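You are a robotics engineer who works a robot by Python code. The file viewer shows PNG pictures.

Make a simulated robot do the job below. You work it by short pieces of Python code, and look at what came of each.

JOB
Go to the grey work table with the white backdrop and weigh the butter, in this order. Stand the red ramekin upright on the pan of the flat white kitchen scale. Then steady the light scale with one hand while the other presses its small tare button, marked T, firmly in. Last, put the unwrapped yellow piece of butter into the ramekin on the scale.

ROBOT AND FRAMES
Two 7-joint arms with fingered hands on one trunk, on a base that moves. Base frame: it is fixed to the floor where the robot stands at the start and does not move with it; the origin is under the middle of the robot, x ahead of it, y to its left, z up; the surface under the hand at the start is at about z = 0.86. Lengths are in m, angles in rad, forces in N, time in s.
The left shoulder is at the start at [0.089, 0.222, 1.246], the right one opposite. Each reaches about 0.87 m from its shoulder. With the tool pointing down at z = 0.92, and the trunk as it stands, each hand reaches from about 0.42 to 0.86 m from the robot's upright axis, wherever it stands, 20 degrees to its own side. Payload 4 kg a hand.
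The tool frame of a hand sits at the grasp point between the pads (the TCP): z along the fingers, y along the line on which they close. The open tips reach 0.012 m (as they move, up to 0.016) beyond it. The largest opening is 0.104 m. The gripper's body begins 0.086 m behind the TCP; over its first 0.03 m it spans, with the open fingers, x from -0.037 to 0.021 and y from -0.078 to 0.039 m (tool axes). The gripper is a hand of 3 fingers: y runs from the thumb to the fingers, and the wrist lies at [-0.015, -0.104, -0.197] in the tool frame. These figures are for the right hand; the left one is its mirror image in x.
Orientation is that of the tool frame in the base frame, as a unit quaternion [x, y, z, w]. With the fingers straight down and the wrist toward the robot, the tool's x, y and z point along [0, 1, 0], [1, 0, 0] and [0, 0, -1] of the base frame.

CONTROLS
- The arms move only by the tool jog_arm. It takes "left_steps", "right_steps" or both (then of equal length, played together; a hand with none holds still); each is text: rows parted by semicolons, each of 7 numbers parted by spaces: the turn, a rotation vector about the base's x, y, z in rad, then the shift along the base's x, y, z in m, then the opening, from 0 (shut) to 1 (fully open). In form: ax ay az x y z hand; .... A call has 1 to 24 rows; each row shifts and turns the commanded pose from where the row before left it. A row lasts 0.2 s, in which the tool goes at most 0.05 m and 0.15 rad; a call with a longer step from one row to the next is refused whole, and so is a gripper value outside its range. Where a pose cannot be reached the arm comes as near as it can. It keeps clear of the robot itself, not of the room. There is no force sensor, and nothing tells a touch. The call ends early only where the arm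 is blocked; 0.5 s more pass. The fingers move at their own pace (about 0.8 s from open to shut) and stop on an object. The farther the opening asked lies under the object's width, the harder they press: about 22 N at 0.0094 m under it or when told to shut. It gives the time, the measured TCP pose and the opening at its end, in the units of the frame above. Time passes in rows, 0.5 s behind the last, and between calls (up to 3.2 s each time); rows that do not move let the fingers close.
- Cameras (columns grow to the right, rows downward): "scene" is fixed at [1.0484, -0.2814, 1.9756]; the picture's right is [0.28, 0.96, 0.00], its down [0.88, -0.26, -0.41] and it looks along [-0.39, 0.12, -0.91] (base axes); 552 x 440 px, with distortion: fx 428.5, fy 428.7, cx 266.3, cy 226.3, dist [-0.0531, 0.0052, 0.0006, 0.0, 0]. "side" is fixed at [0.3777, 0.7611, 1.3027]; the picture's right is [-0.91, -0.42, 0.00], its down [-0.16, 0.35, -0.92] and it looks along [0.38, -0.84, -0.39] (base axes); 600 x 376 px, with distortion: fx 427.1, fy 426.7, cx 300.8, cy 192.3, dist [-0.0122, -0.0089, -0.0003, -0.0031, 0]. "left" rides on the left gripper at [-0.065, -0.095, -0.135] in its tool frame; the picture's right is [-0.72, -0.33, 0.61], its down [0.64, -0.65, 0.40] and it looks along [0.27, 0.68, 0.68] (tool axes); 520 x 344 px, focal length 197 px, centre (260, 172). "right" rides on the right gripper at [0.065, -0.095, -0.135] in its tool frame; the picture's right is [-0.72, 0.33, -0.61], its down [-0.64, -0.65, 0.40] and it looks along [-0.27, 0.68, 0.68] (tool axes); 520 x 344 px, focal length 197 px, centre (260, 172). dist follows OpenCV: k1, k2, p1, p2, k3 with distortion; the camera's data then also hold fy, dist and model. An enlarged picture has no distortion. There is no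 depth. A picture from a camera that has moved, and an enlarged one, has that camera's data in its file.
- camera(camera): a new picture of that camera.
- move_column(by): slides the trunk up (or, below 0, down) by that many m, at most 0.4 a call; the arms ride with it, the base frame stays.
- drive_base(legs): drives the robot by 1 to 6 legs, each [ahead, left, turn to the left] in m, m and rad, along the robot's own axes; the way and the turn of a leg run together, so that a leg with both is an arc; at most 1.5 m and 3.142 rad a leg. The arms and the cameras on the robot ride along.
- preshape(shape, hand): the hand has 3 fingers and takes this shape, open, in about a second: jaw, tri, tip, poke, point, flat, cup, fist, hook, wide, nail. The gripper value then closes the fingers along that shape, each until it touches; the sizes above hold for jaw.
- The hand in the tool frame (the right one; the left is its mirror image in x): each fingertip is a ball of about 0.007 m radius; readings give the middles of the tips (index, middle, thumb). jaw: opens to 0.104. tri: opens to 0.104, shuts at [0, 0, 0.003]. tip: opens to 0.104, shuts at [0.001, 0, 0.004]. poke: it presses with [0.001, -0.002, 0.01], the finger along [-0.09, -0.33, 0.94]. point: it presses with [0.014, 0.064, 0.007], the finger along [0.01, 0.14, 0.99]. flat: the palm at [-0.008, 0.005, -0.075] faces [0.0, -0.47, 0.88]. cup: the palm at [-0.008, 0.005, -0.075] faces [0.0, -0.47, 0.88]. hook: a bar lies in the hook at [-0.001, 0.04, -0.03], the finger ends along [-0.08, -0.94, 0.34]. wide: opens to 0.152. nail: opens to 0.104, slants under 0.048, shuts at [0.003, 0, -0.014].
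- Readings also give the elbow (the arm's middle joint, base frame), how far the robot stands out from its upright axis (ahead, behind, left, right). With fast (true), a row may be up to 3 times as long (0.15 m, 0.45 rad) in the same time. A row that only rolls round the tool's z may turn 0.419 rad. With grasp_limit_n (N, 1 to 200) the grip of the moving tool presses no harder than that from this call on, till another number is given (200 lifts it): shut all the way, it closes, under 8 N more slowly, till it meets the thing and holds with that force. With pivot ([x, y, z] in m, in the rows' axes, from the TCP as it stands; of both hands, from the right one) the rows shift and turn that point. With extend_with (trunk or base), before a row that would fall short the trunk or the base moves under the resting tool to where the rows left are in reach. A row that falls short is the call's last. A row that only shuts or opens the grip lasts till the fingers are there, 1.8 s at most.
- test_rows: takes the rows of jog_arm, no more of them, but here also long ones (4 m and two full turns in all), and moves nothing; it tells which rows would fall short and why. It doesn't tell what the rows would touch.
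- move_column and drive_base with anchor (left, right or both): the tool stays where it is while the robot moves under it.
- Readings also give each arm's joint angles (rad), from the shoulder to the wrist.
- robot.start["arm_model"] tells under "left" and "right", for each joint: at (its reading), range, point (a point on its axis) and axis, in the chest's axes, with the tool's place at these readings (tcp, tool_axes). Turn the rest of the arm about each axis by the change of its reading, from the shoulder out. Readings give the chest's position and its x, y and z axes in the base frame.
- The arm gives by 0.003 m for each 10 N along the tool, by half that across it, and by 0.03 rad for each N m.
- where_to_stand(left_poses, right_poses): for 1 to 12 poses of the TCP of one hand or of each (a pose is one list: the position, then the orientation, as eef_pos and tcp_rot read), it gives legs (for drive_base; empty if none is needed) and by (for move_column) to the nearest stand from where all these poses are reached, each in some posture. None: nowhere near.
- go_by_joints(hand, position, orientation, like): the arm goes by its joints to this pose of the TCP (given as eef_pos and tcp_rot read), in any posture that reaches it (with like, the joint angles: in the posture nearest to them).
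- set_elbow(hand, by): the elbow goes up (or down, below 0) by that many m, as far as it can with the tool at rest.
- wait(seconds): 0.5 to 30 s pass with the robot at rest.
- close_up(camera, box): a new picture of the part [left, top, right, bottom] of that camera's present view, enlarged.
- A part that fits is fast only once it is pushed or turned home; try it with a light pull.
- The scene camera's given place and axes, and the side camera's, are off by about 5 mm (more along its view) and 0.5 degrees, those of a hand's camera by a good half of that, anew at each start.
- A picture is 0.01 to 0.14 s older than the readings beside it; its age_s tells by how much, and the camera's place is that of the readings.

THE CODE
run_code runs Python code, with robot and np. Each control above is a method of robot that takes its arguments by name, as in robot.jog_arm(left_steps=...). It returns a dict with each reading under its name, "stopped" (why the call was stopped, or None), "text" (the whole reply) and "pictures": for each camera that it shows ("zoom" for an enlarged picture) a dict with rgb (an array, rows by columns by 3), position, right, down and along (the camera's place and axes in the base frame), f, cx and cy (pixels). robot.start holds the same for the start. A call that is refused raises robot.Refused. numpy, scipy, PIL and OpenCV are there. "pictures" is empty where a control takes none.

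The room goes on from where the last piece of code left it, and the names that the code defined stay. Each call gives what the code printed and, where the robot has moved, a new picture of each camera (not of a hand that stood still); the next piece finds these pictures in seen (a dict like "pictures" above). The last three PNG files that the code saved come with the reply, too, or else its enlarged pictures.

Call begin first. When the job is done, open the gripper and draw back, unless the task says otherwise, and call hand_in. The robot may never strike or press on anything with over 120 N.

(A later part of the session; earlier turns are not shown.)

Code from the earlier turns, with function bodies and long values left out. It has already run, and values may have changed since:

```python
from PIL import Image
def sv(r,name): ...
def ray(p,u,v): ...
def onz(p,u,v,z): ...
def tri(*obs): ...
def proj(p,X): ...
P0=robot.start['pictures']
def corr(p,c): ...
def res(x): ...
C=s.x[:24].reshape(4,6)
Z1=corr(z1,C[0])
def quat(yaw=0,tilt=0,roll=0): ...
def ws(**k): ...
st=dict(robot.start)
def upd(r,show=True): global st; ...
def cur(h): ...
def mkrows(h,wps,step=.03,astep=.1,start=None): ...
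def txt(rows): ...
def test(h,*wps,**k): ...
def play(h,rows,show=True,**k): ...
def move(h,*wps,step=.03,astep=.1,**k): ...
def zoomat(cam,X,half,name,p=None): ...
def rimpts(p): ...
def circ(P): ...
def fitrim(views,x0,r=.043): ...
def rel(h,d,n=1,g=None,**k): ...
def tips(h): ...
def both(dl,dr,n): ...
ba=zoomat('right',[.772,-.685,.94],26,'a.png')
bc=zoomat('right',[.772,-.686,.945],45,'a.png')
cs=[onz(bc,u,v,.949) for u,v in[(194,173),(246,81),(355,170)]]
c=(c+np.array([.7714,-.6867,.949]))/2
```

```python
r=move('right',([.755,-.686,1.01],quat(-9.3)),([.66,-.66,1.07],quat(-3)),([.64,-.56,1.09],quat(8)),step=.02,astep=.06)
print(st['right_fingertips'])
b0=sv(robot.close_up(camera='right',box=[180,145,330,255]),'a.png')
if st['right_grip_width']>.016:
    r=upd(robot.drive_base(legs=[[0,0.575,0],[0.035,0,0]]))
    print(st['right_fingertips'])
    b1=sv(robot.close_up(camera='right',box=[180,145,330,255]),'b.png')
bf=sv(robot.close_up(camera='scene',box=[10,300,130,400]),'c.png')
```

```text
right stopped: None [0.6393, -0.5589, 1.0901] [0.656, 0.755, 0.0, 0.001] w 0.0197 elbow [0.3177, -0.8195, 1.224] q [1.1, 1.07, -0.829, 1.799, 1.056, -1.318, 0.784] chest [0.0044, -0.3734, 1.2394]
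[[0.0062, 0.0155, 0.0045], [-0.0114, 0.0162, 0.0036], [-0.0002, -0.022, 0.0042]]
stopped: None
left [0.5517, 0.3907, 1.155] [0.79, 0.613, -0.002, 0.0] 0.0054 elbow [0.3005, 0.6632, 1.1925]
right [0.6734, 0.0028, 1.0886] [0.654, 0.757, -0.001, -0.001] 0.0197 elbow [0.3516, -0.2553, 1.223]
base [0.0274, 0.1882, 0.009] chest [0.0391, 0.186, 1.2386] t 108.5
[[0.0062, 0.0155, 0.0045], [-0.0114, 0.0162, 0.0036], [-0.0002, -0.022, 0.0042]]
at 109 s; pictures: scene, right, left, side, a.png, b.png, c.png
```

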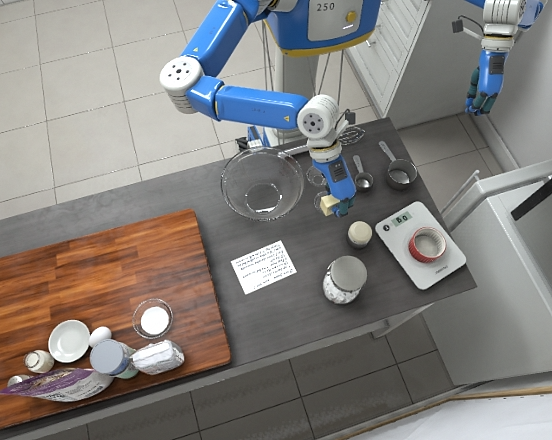

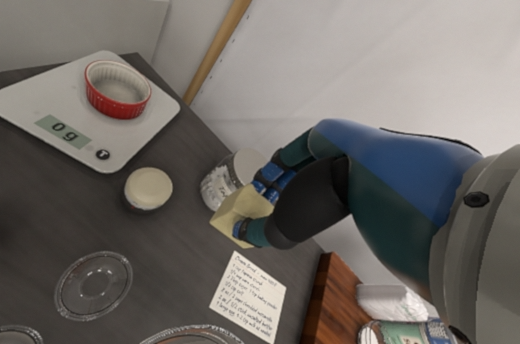

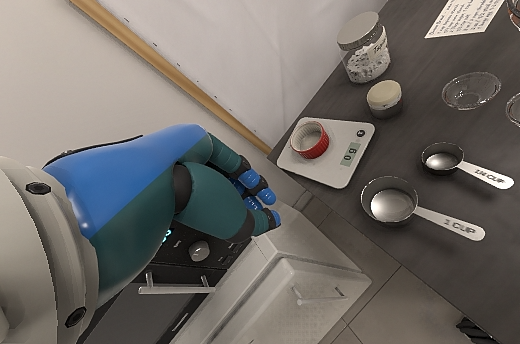

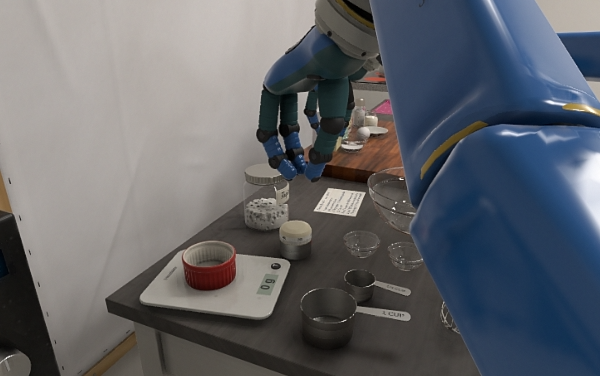

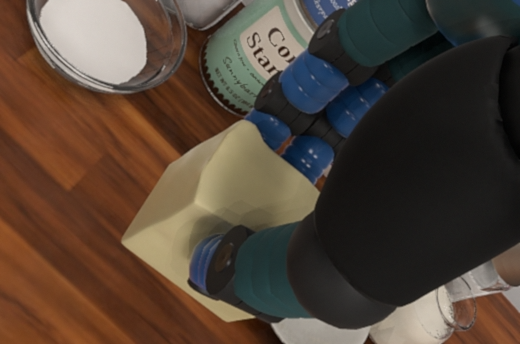

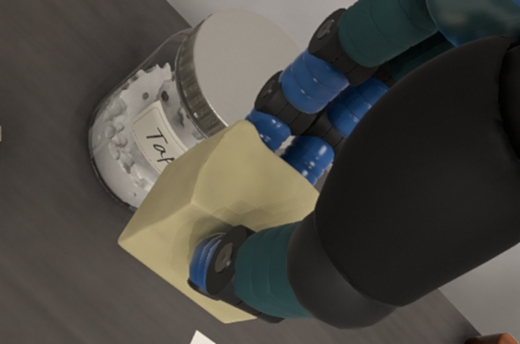

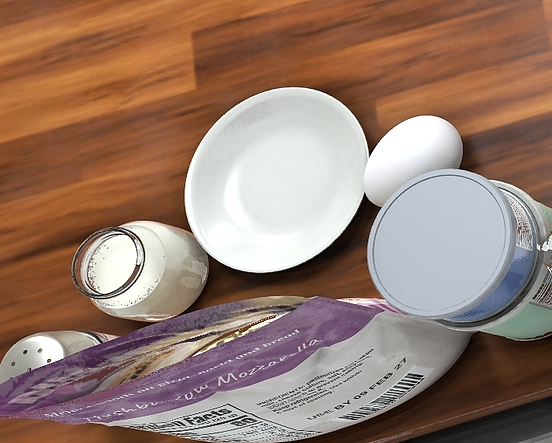

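```python
zq=corr(sv(robot.close_up(camera='side',box=[130,215,310,330]),'c.png'),C[1])
Xr=tri((Z1,311,220),(zq,263.5,125));print(Xr)
rr=zoomat('right',Xr[0],40,'a.png')
upd(robot.move_column(by=-0.04),False)
test('right',([.72,.17,1.04],quat(25)),([Xr[0][0],Xr[0][1],1.0],quat(28)),([Xr[0][0],Xr[0][1],.915],quat(28)))
r=move('right',([.71,.15,1.04],quat(22)),([Xr[0][0],Xr[0][1],1.0],quat(28)),step=.02,astep=.06)
rs=zoomat('right',Xr[0],70,'b.png')
zq2=corr(sv(robot.close_up(camera='side',box=[120,180,320,310]),'c.png'),C[1])
```

```text
(array([0.7834, 0.26  , 0.9255]), array([0.0001, 0.0001]))
every row is in reach
right fingertips at the last pose, as now bent (base frame): [[0.796, 0.272, 0.909], [0.805, 0.258, 0.909], [0.765, 0.249, 0.909]]
right stopped: None [0.7836, 0.261, 0.9988] [0.516, 0.857, 0.003, 0.0] w 0.0197 elbow [0.4423, -0.0026, 1.1729] q [1.415, 0.258, -0.963, 0.785, 1.054, -1.04, 0.302] chest [0.0361, 0.1895, 1.2014]
at 113 s; pictures: scene, right, left, side, a.png, b.png, c.png
```

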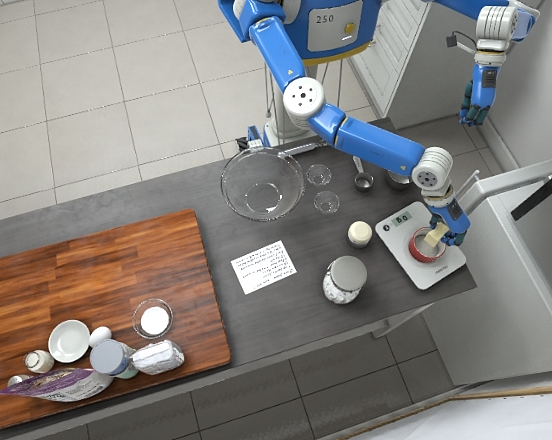

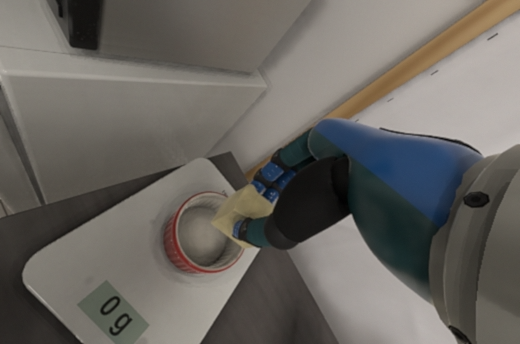

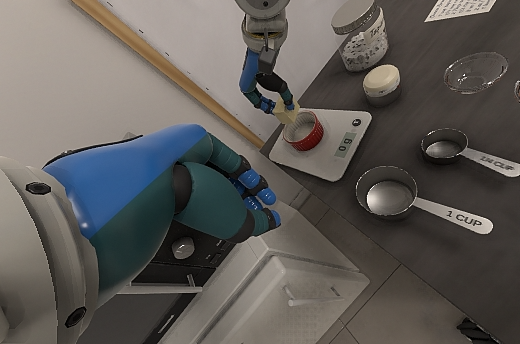

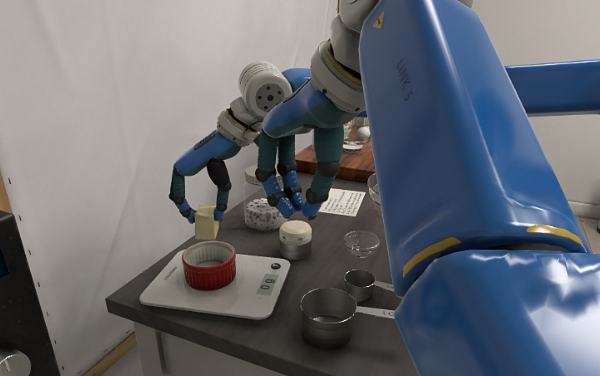

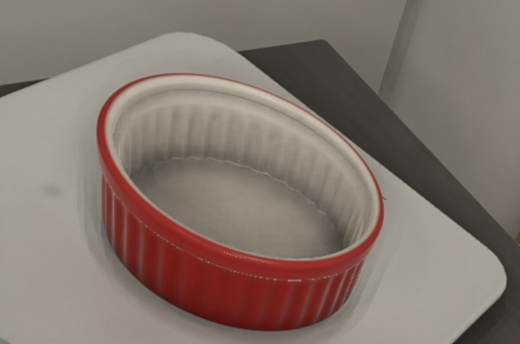

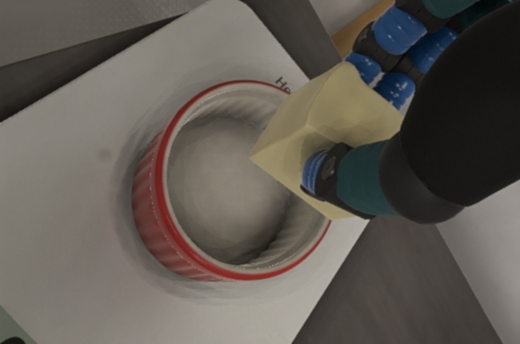

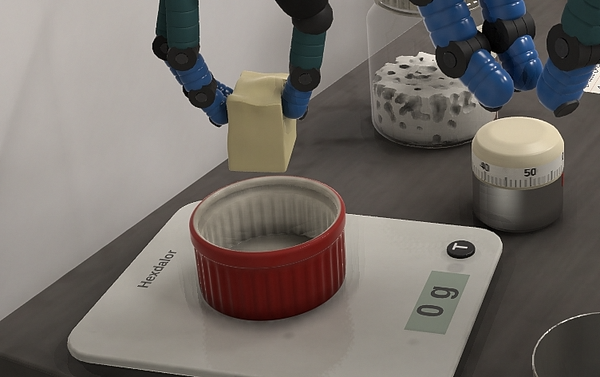

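```python
r=move('right',([.7828,.2602,.95],quat(28)),step=.012)
d=np.array([.7828,.2602,.926])-st['right_eef_pos']
r=rel('right',d,4)
rs=zoomat('right',[.775,.26,.91],75,'b.png')
_=sv(robot.close_up(camera='side',box=[150,205,300,310]),'c.png')
_=sv(robot.close_up(camera='scene',box=[375,195,475,280]),'a.png')
```

```text
right stopped: None [0.7854, 0.2566, 0.95] [0.516, 0.857, -0.004, 0.001] w 0.0197 elbow [0.4381, 0.007, 1.152] q [1.356, 0.218, -0.977, 0.731, 1.021, -0.972, 0.279] chest [0.0361, 0.1894, 1.2014]
right stopped: None [0.7827, 0.262, 0.9239] [0.516, 0.857, -0.004, 0.001] w 0.0197 elbow [0.4301, 0.0139, 1.1395] q [1.326, 0.192, -0.988, 0.707, 0.998, -0.934, 0.281] chest [0.0362, 0.1894, 1.2014]
at 117 s; pictures: scene, right, side, b.png, c.png, a.png
```

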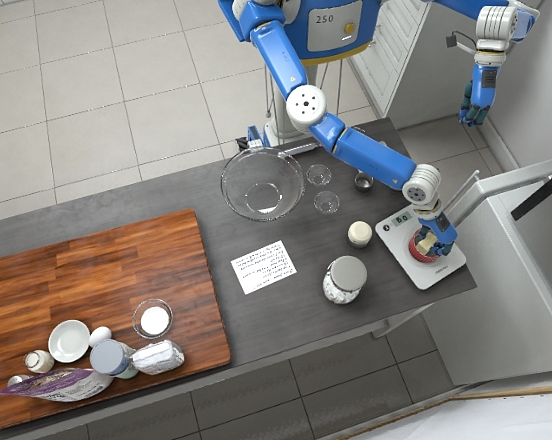

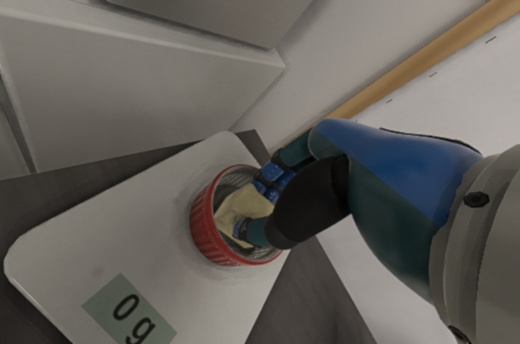

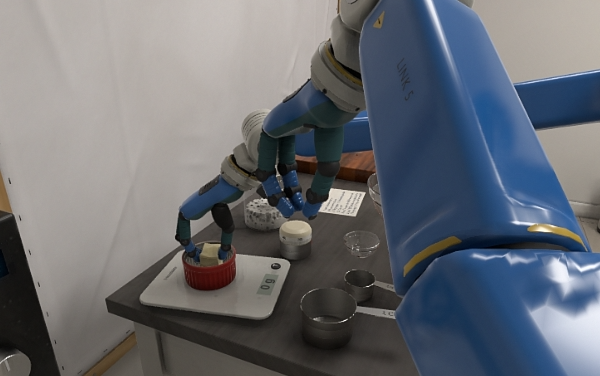

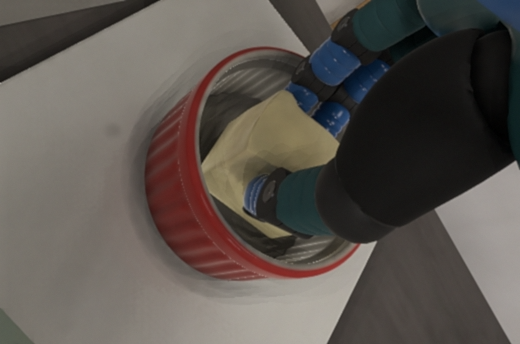

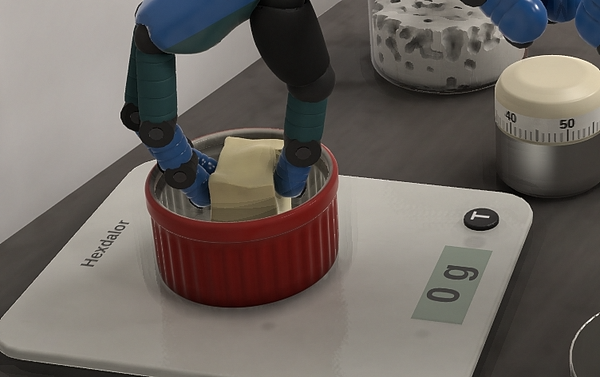

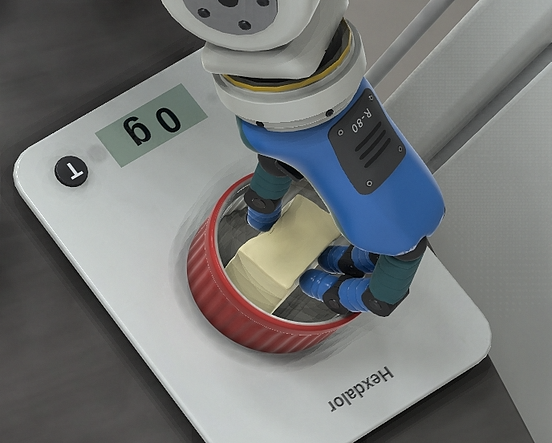

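```python
r=rel('right',[-.001,-.001,-.004],2)
_=sv(robot.close_up(camera='side',box=[150,205,300,310]),'a.png')
_=sv(robot.close_up(camera='scene',box=[375,195,475,280]),'b.png')
```

```text
right stopped: None [0.7799, 0.2625, 0.9235] [0.515, 0.857, -0.002, 0.001] w 0.0197 elbow [0.4327, 0.0104, 1.142] q [1.319, 0.194, -0.99, 0.716, 0.993, -0.932, 0.29] chest [0.0358, 0.1894, 1.2014]
at 117 s; pictures: scene, side, a.png, b.png
```

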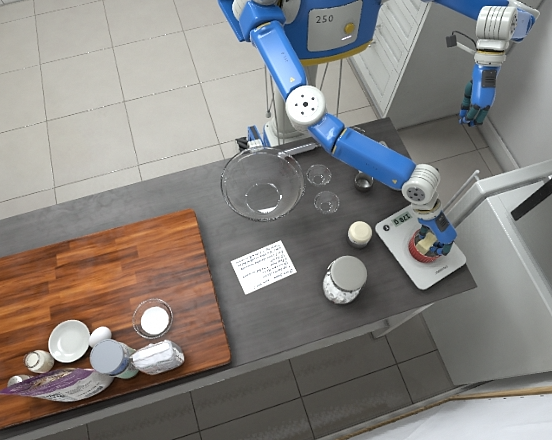

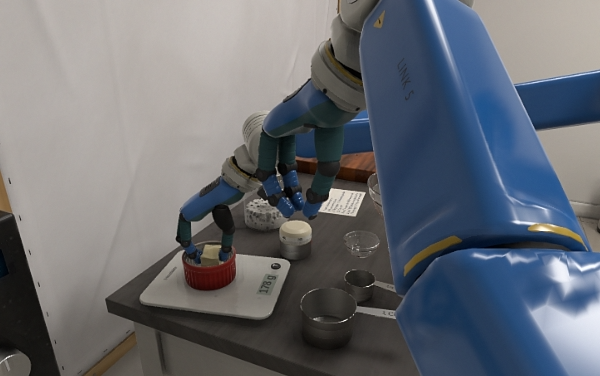

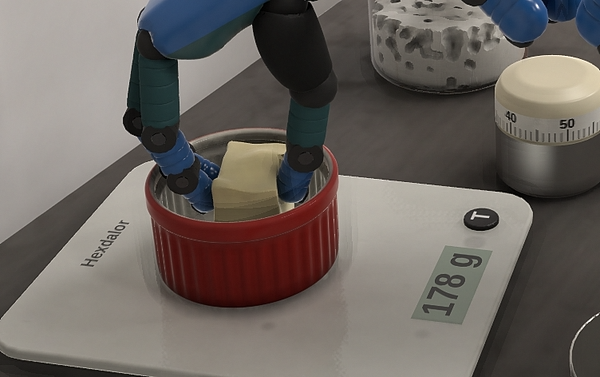

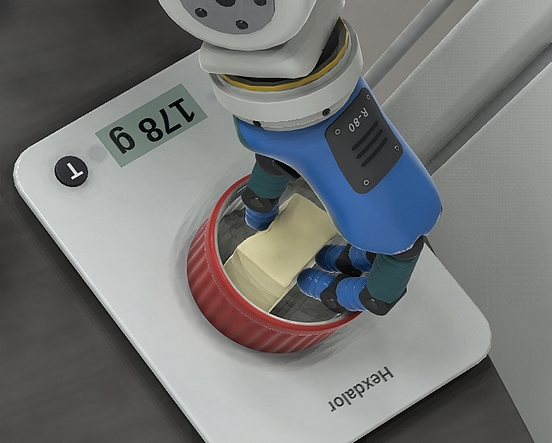

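```python
r=play('right',[[0,0,0,0,0,.0005,.26],[0,0,0,0,0,.0005,.33],[0,0,0,0,0,0,.40],[0,0,0,0,0,0,.40]])
print(st['right_fingertips'])
_=sv(robot.close_up(camera='side',box=[150,205,300,310]),'a.png')
_=sv(robot.close_up(camera='scene',box=[375,195,475,280]),'b.png')
```

```text
right stopped: None [0.7797, 0.2615, 0.924] [0.516, 0.856, -0.002, 0.004] w 0.0409 elbow [0.4331, 0.0083, 1.1383] q [1.323, 0.194, -0.988, 0.714, 0.991, -0.93, 0.29] chest [0.0359, 0.1897, 1.2009]
[[0.0061, 0.0275, 0.003], [-0.0115, 0.0288, 0.0042], [-0.0006, -0.0272, 0.0031]]
at 120 s; pictures: scene, right, side, a.png, b.png
```

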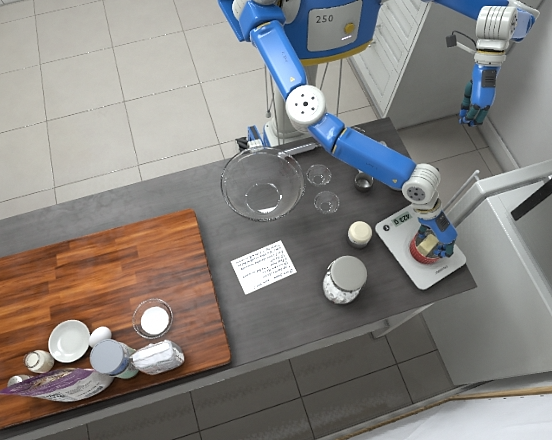

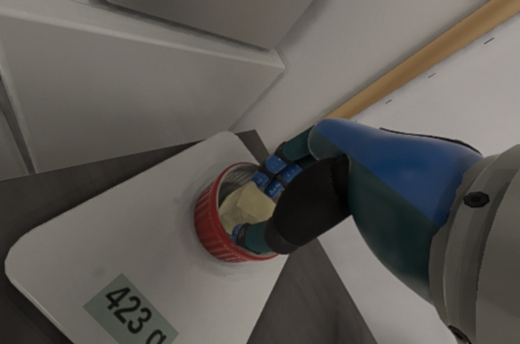

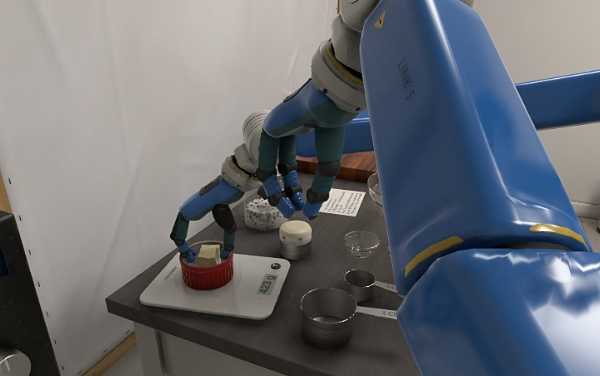

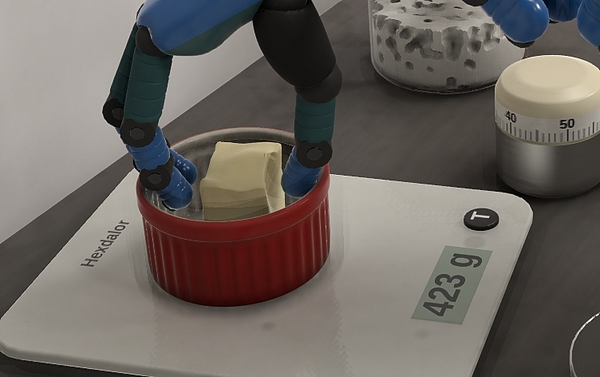

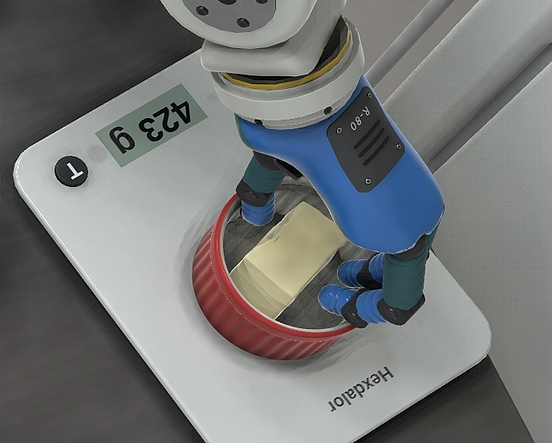

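```python
r=play('right',[[0,0,0,0.0005,0,.002,.36],[0,0,0,0.0005,0,.002,.36],[0,0,0,0,0,.003,.36],[0,0,0,0,0,.003,.36],[0,0,0,0,0,.004,.36],[0,0,0,0,0,.006,.36],[0,0,0,0,0,.008,.36]])
_=sv(robot.close_up(camera='side',box=[150,205,300,310]),'a.png')
_=sv(robot.close_up(camera='scene',box=[375,195,475,280]),'b.png')
```

```text
right stopped: None [0.782, 0.2615, 0.9504] [0.516, 0.857, -0.005, 0.002] w 0.0381 elbow [0.4395, 0.0053, 1.1517] q [1.351, 0.216, -0.969, 0.749, 1.002, -0.983, 0.293] chest [0.0354, 0.1891, 1.2009]
at 122 s; pictures: scene, right, side, a.png, b.png
```

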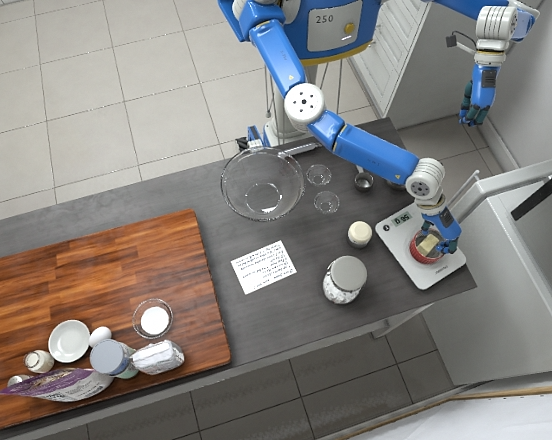

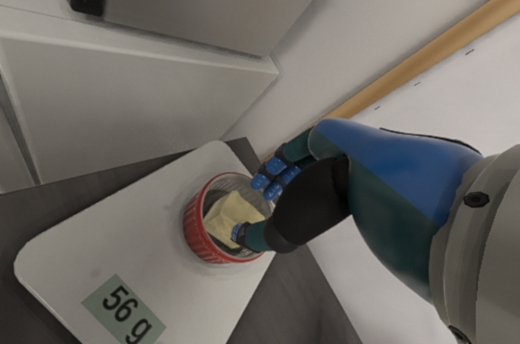

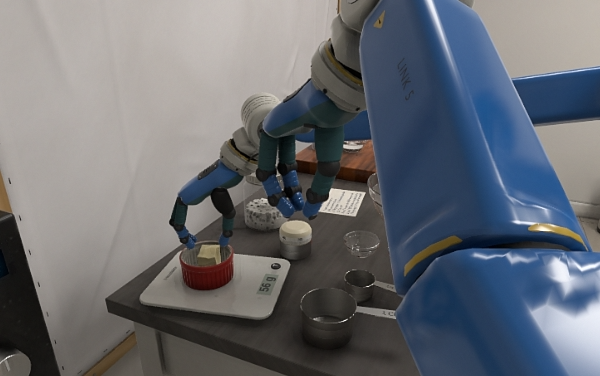

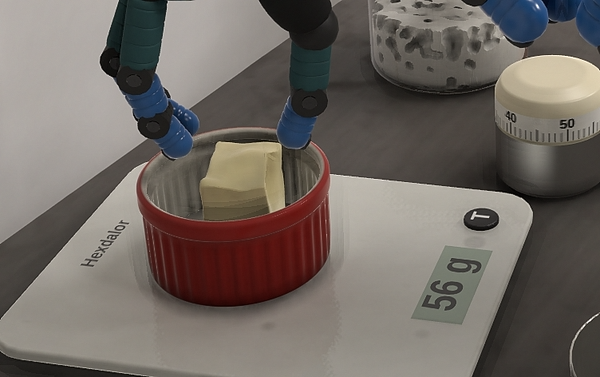

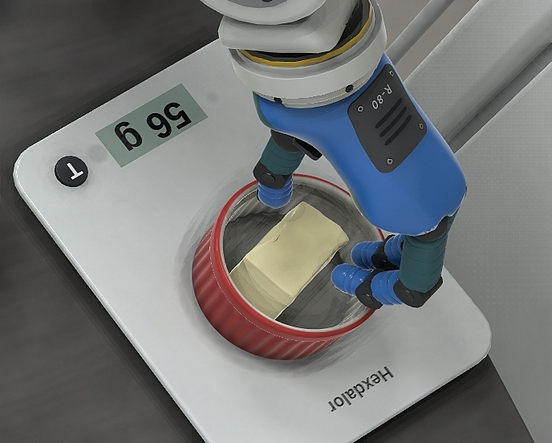

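```python
r=rel('right',[0,0,.08],4)
r=move('right',([.66,.08,1.12],quat(15),1.0),([.60,-.06,1.15],quat(5),1.0),step=.03,grasp_limit_n=200)
r=move('left',([.54,.42,1.19],quat(-10),1.0),step=.02)
upd(robot.wait(seconds=3),False)
_=sv(robot.close_up(camera='side',box=[130,215,310,330]),'a.png')
_=sv(robot.close_up(camera='scene',box=[360,185,480,300]),'b.png')
now=robot.camera(camera='scene')['pictures']['scene']['rgb']
a=np.array(P0['scene']['rgb'],np.uint8);b=np.array(now,np.uint8)
dif=np.clip(np.abs(a.astype(int)-b.astype(int))*3,0,255).astype(np.uint8)
Image.fromarray(np.hstack([b,dif])).save('c.png')
```

```text
right stopped: None [0.7811, 0.2608, 1.0299] [0.516, 0.857, -0.003, 0.0] w 0.0381 elbow [0.4436, 0.0007, 1.1897] q [1.457, 0.269, -0.942, 0.799, 1.065, -1.103, 0.304] chest [0.0356, 0.1904, 1.2005]
right stopped: None [0.6012, -0.0586, 1.1526] [0.673, 0.739, -0.001, 0.0] w 0.1006 elbow [0.2932, -0.304, 1.2351] q [1.119, 1.356, -0.639, 1.977, 1.318, -1.457, 0.777] chest [0.0344, 0.1873, 1.197]
left stopped: None [0.539, 0.4193, 1.1882] [0.766, 0.643, -0.001, 0.001] w 0.0968 elbow [0.3018, 0.6756, 1.2014] q [1.026, 1.227, -0.304, 2.094, 1.36, -1.726, 0.756] chest [0.034, 0.1874, 1.1936]
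at 133 s; pictures: scene, right, left, side, a.png, b.png, c.png
```

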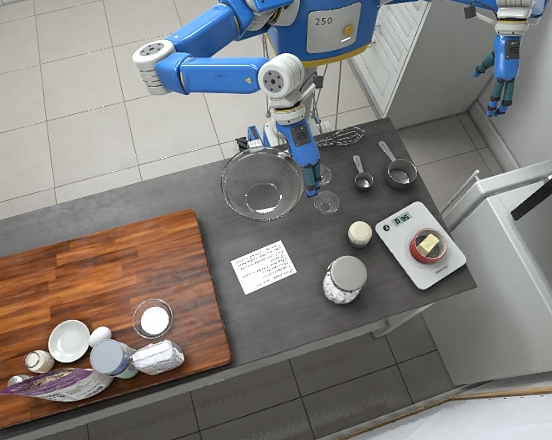

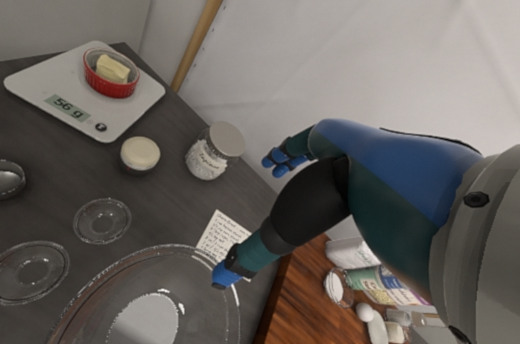

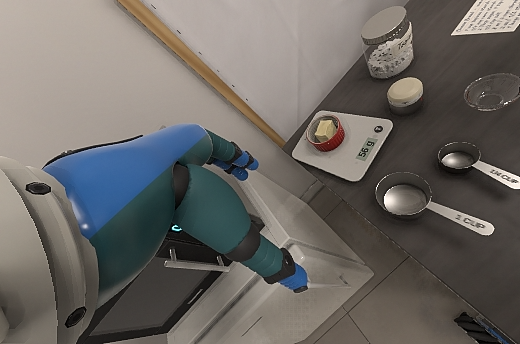

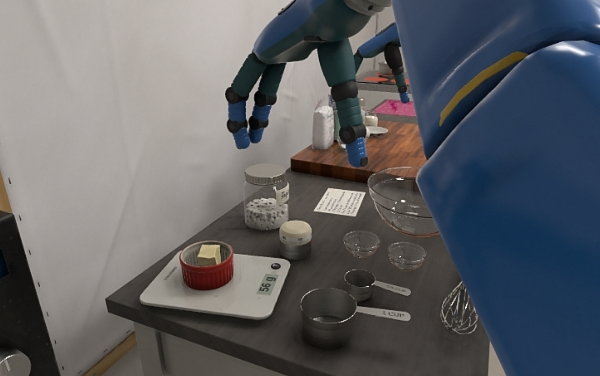

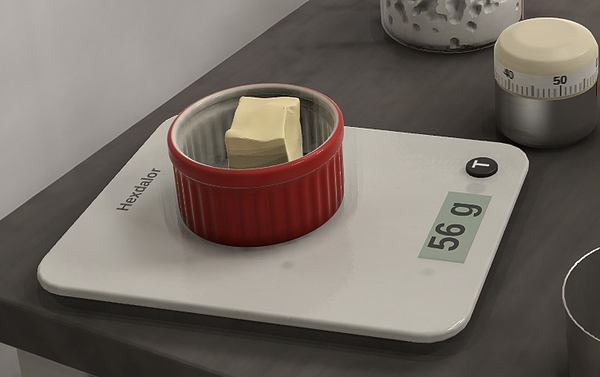

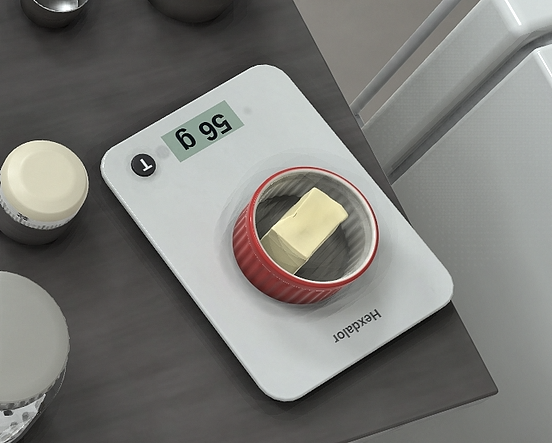

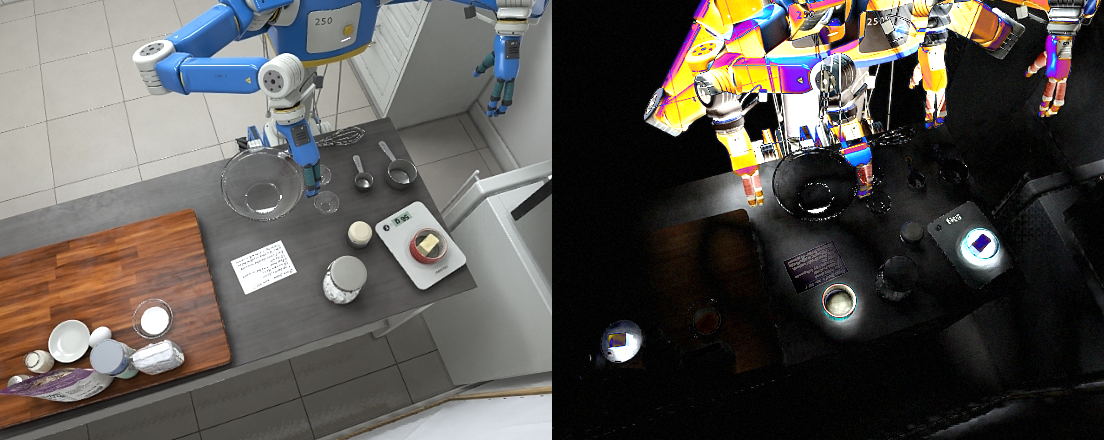

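Request:
hand_in()

```text
Handed in.
```

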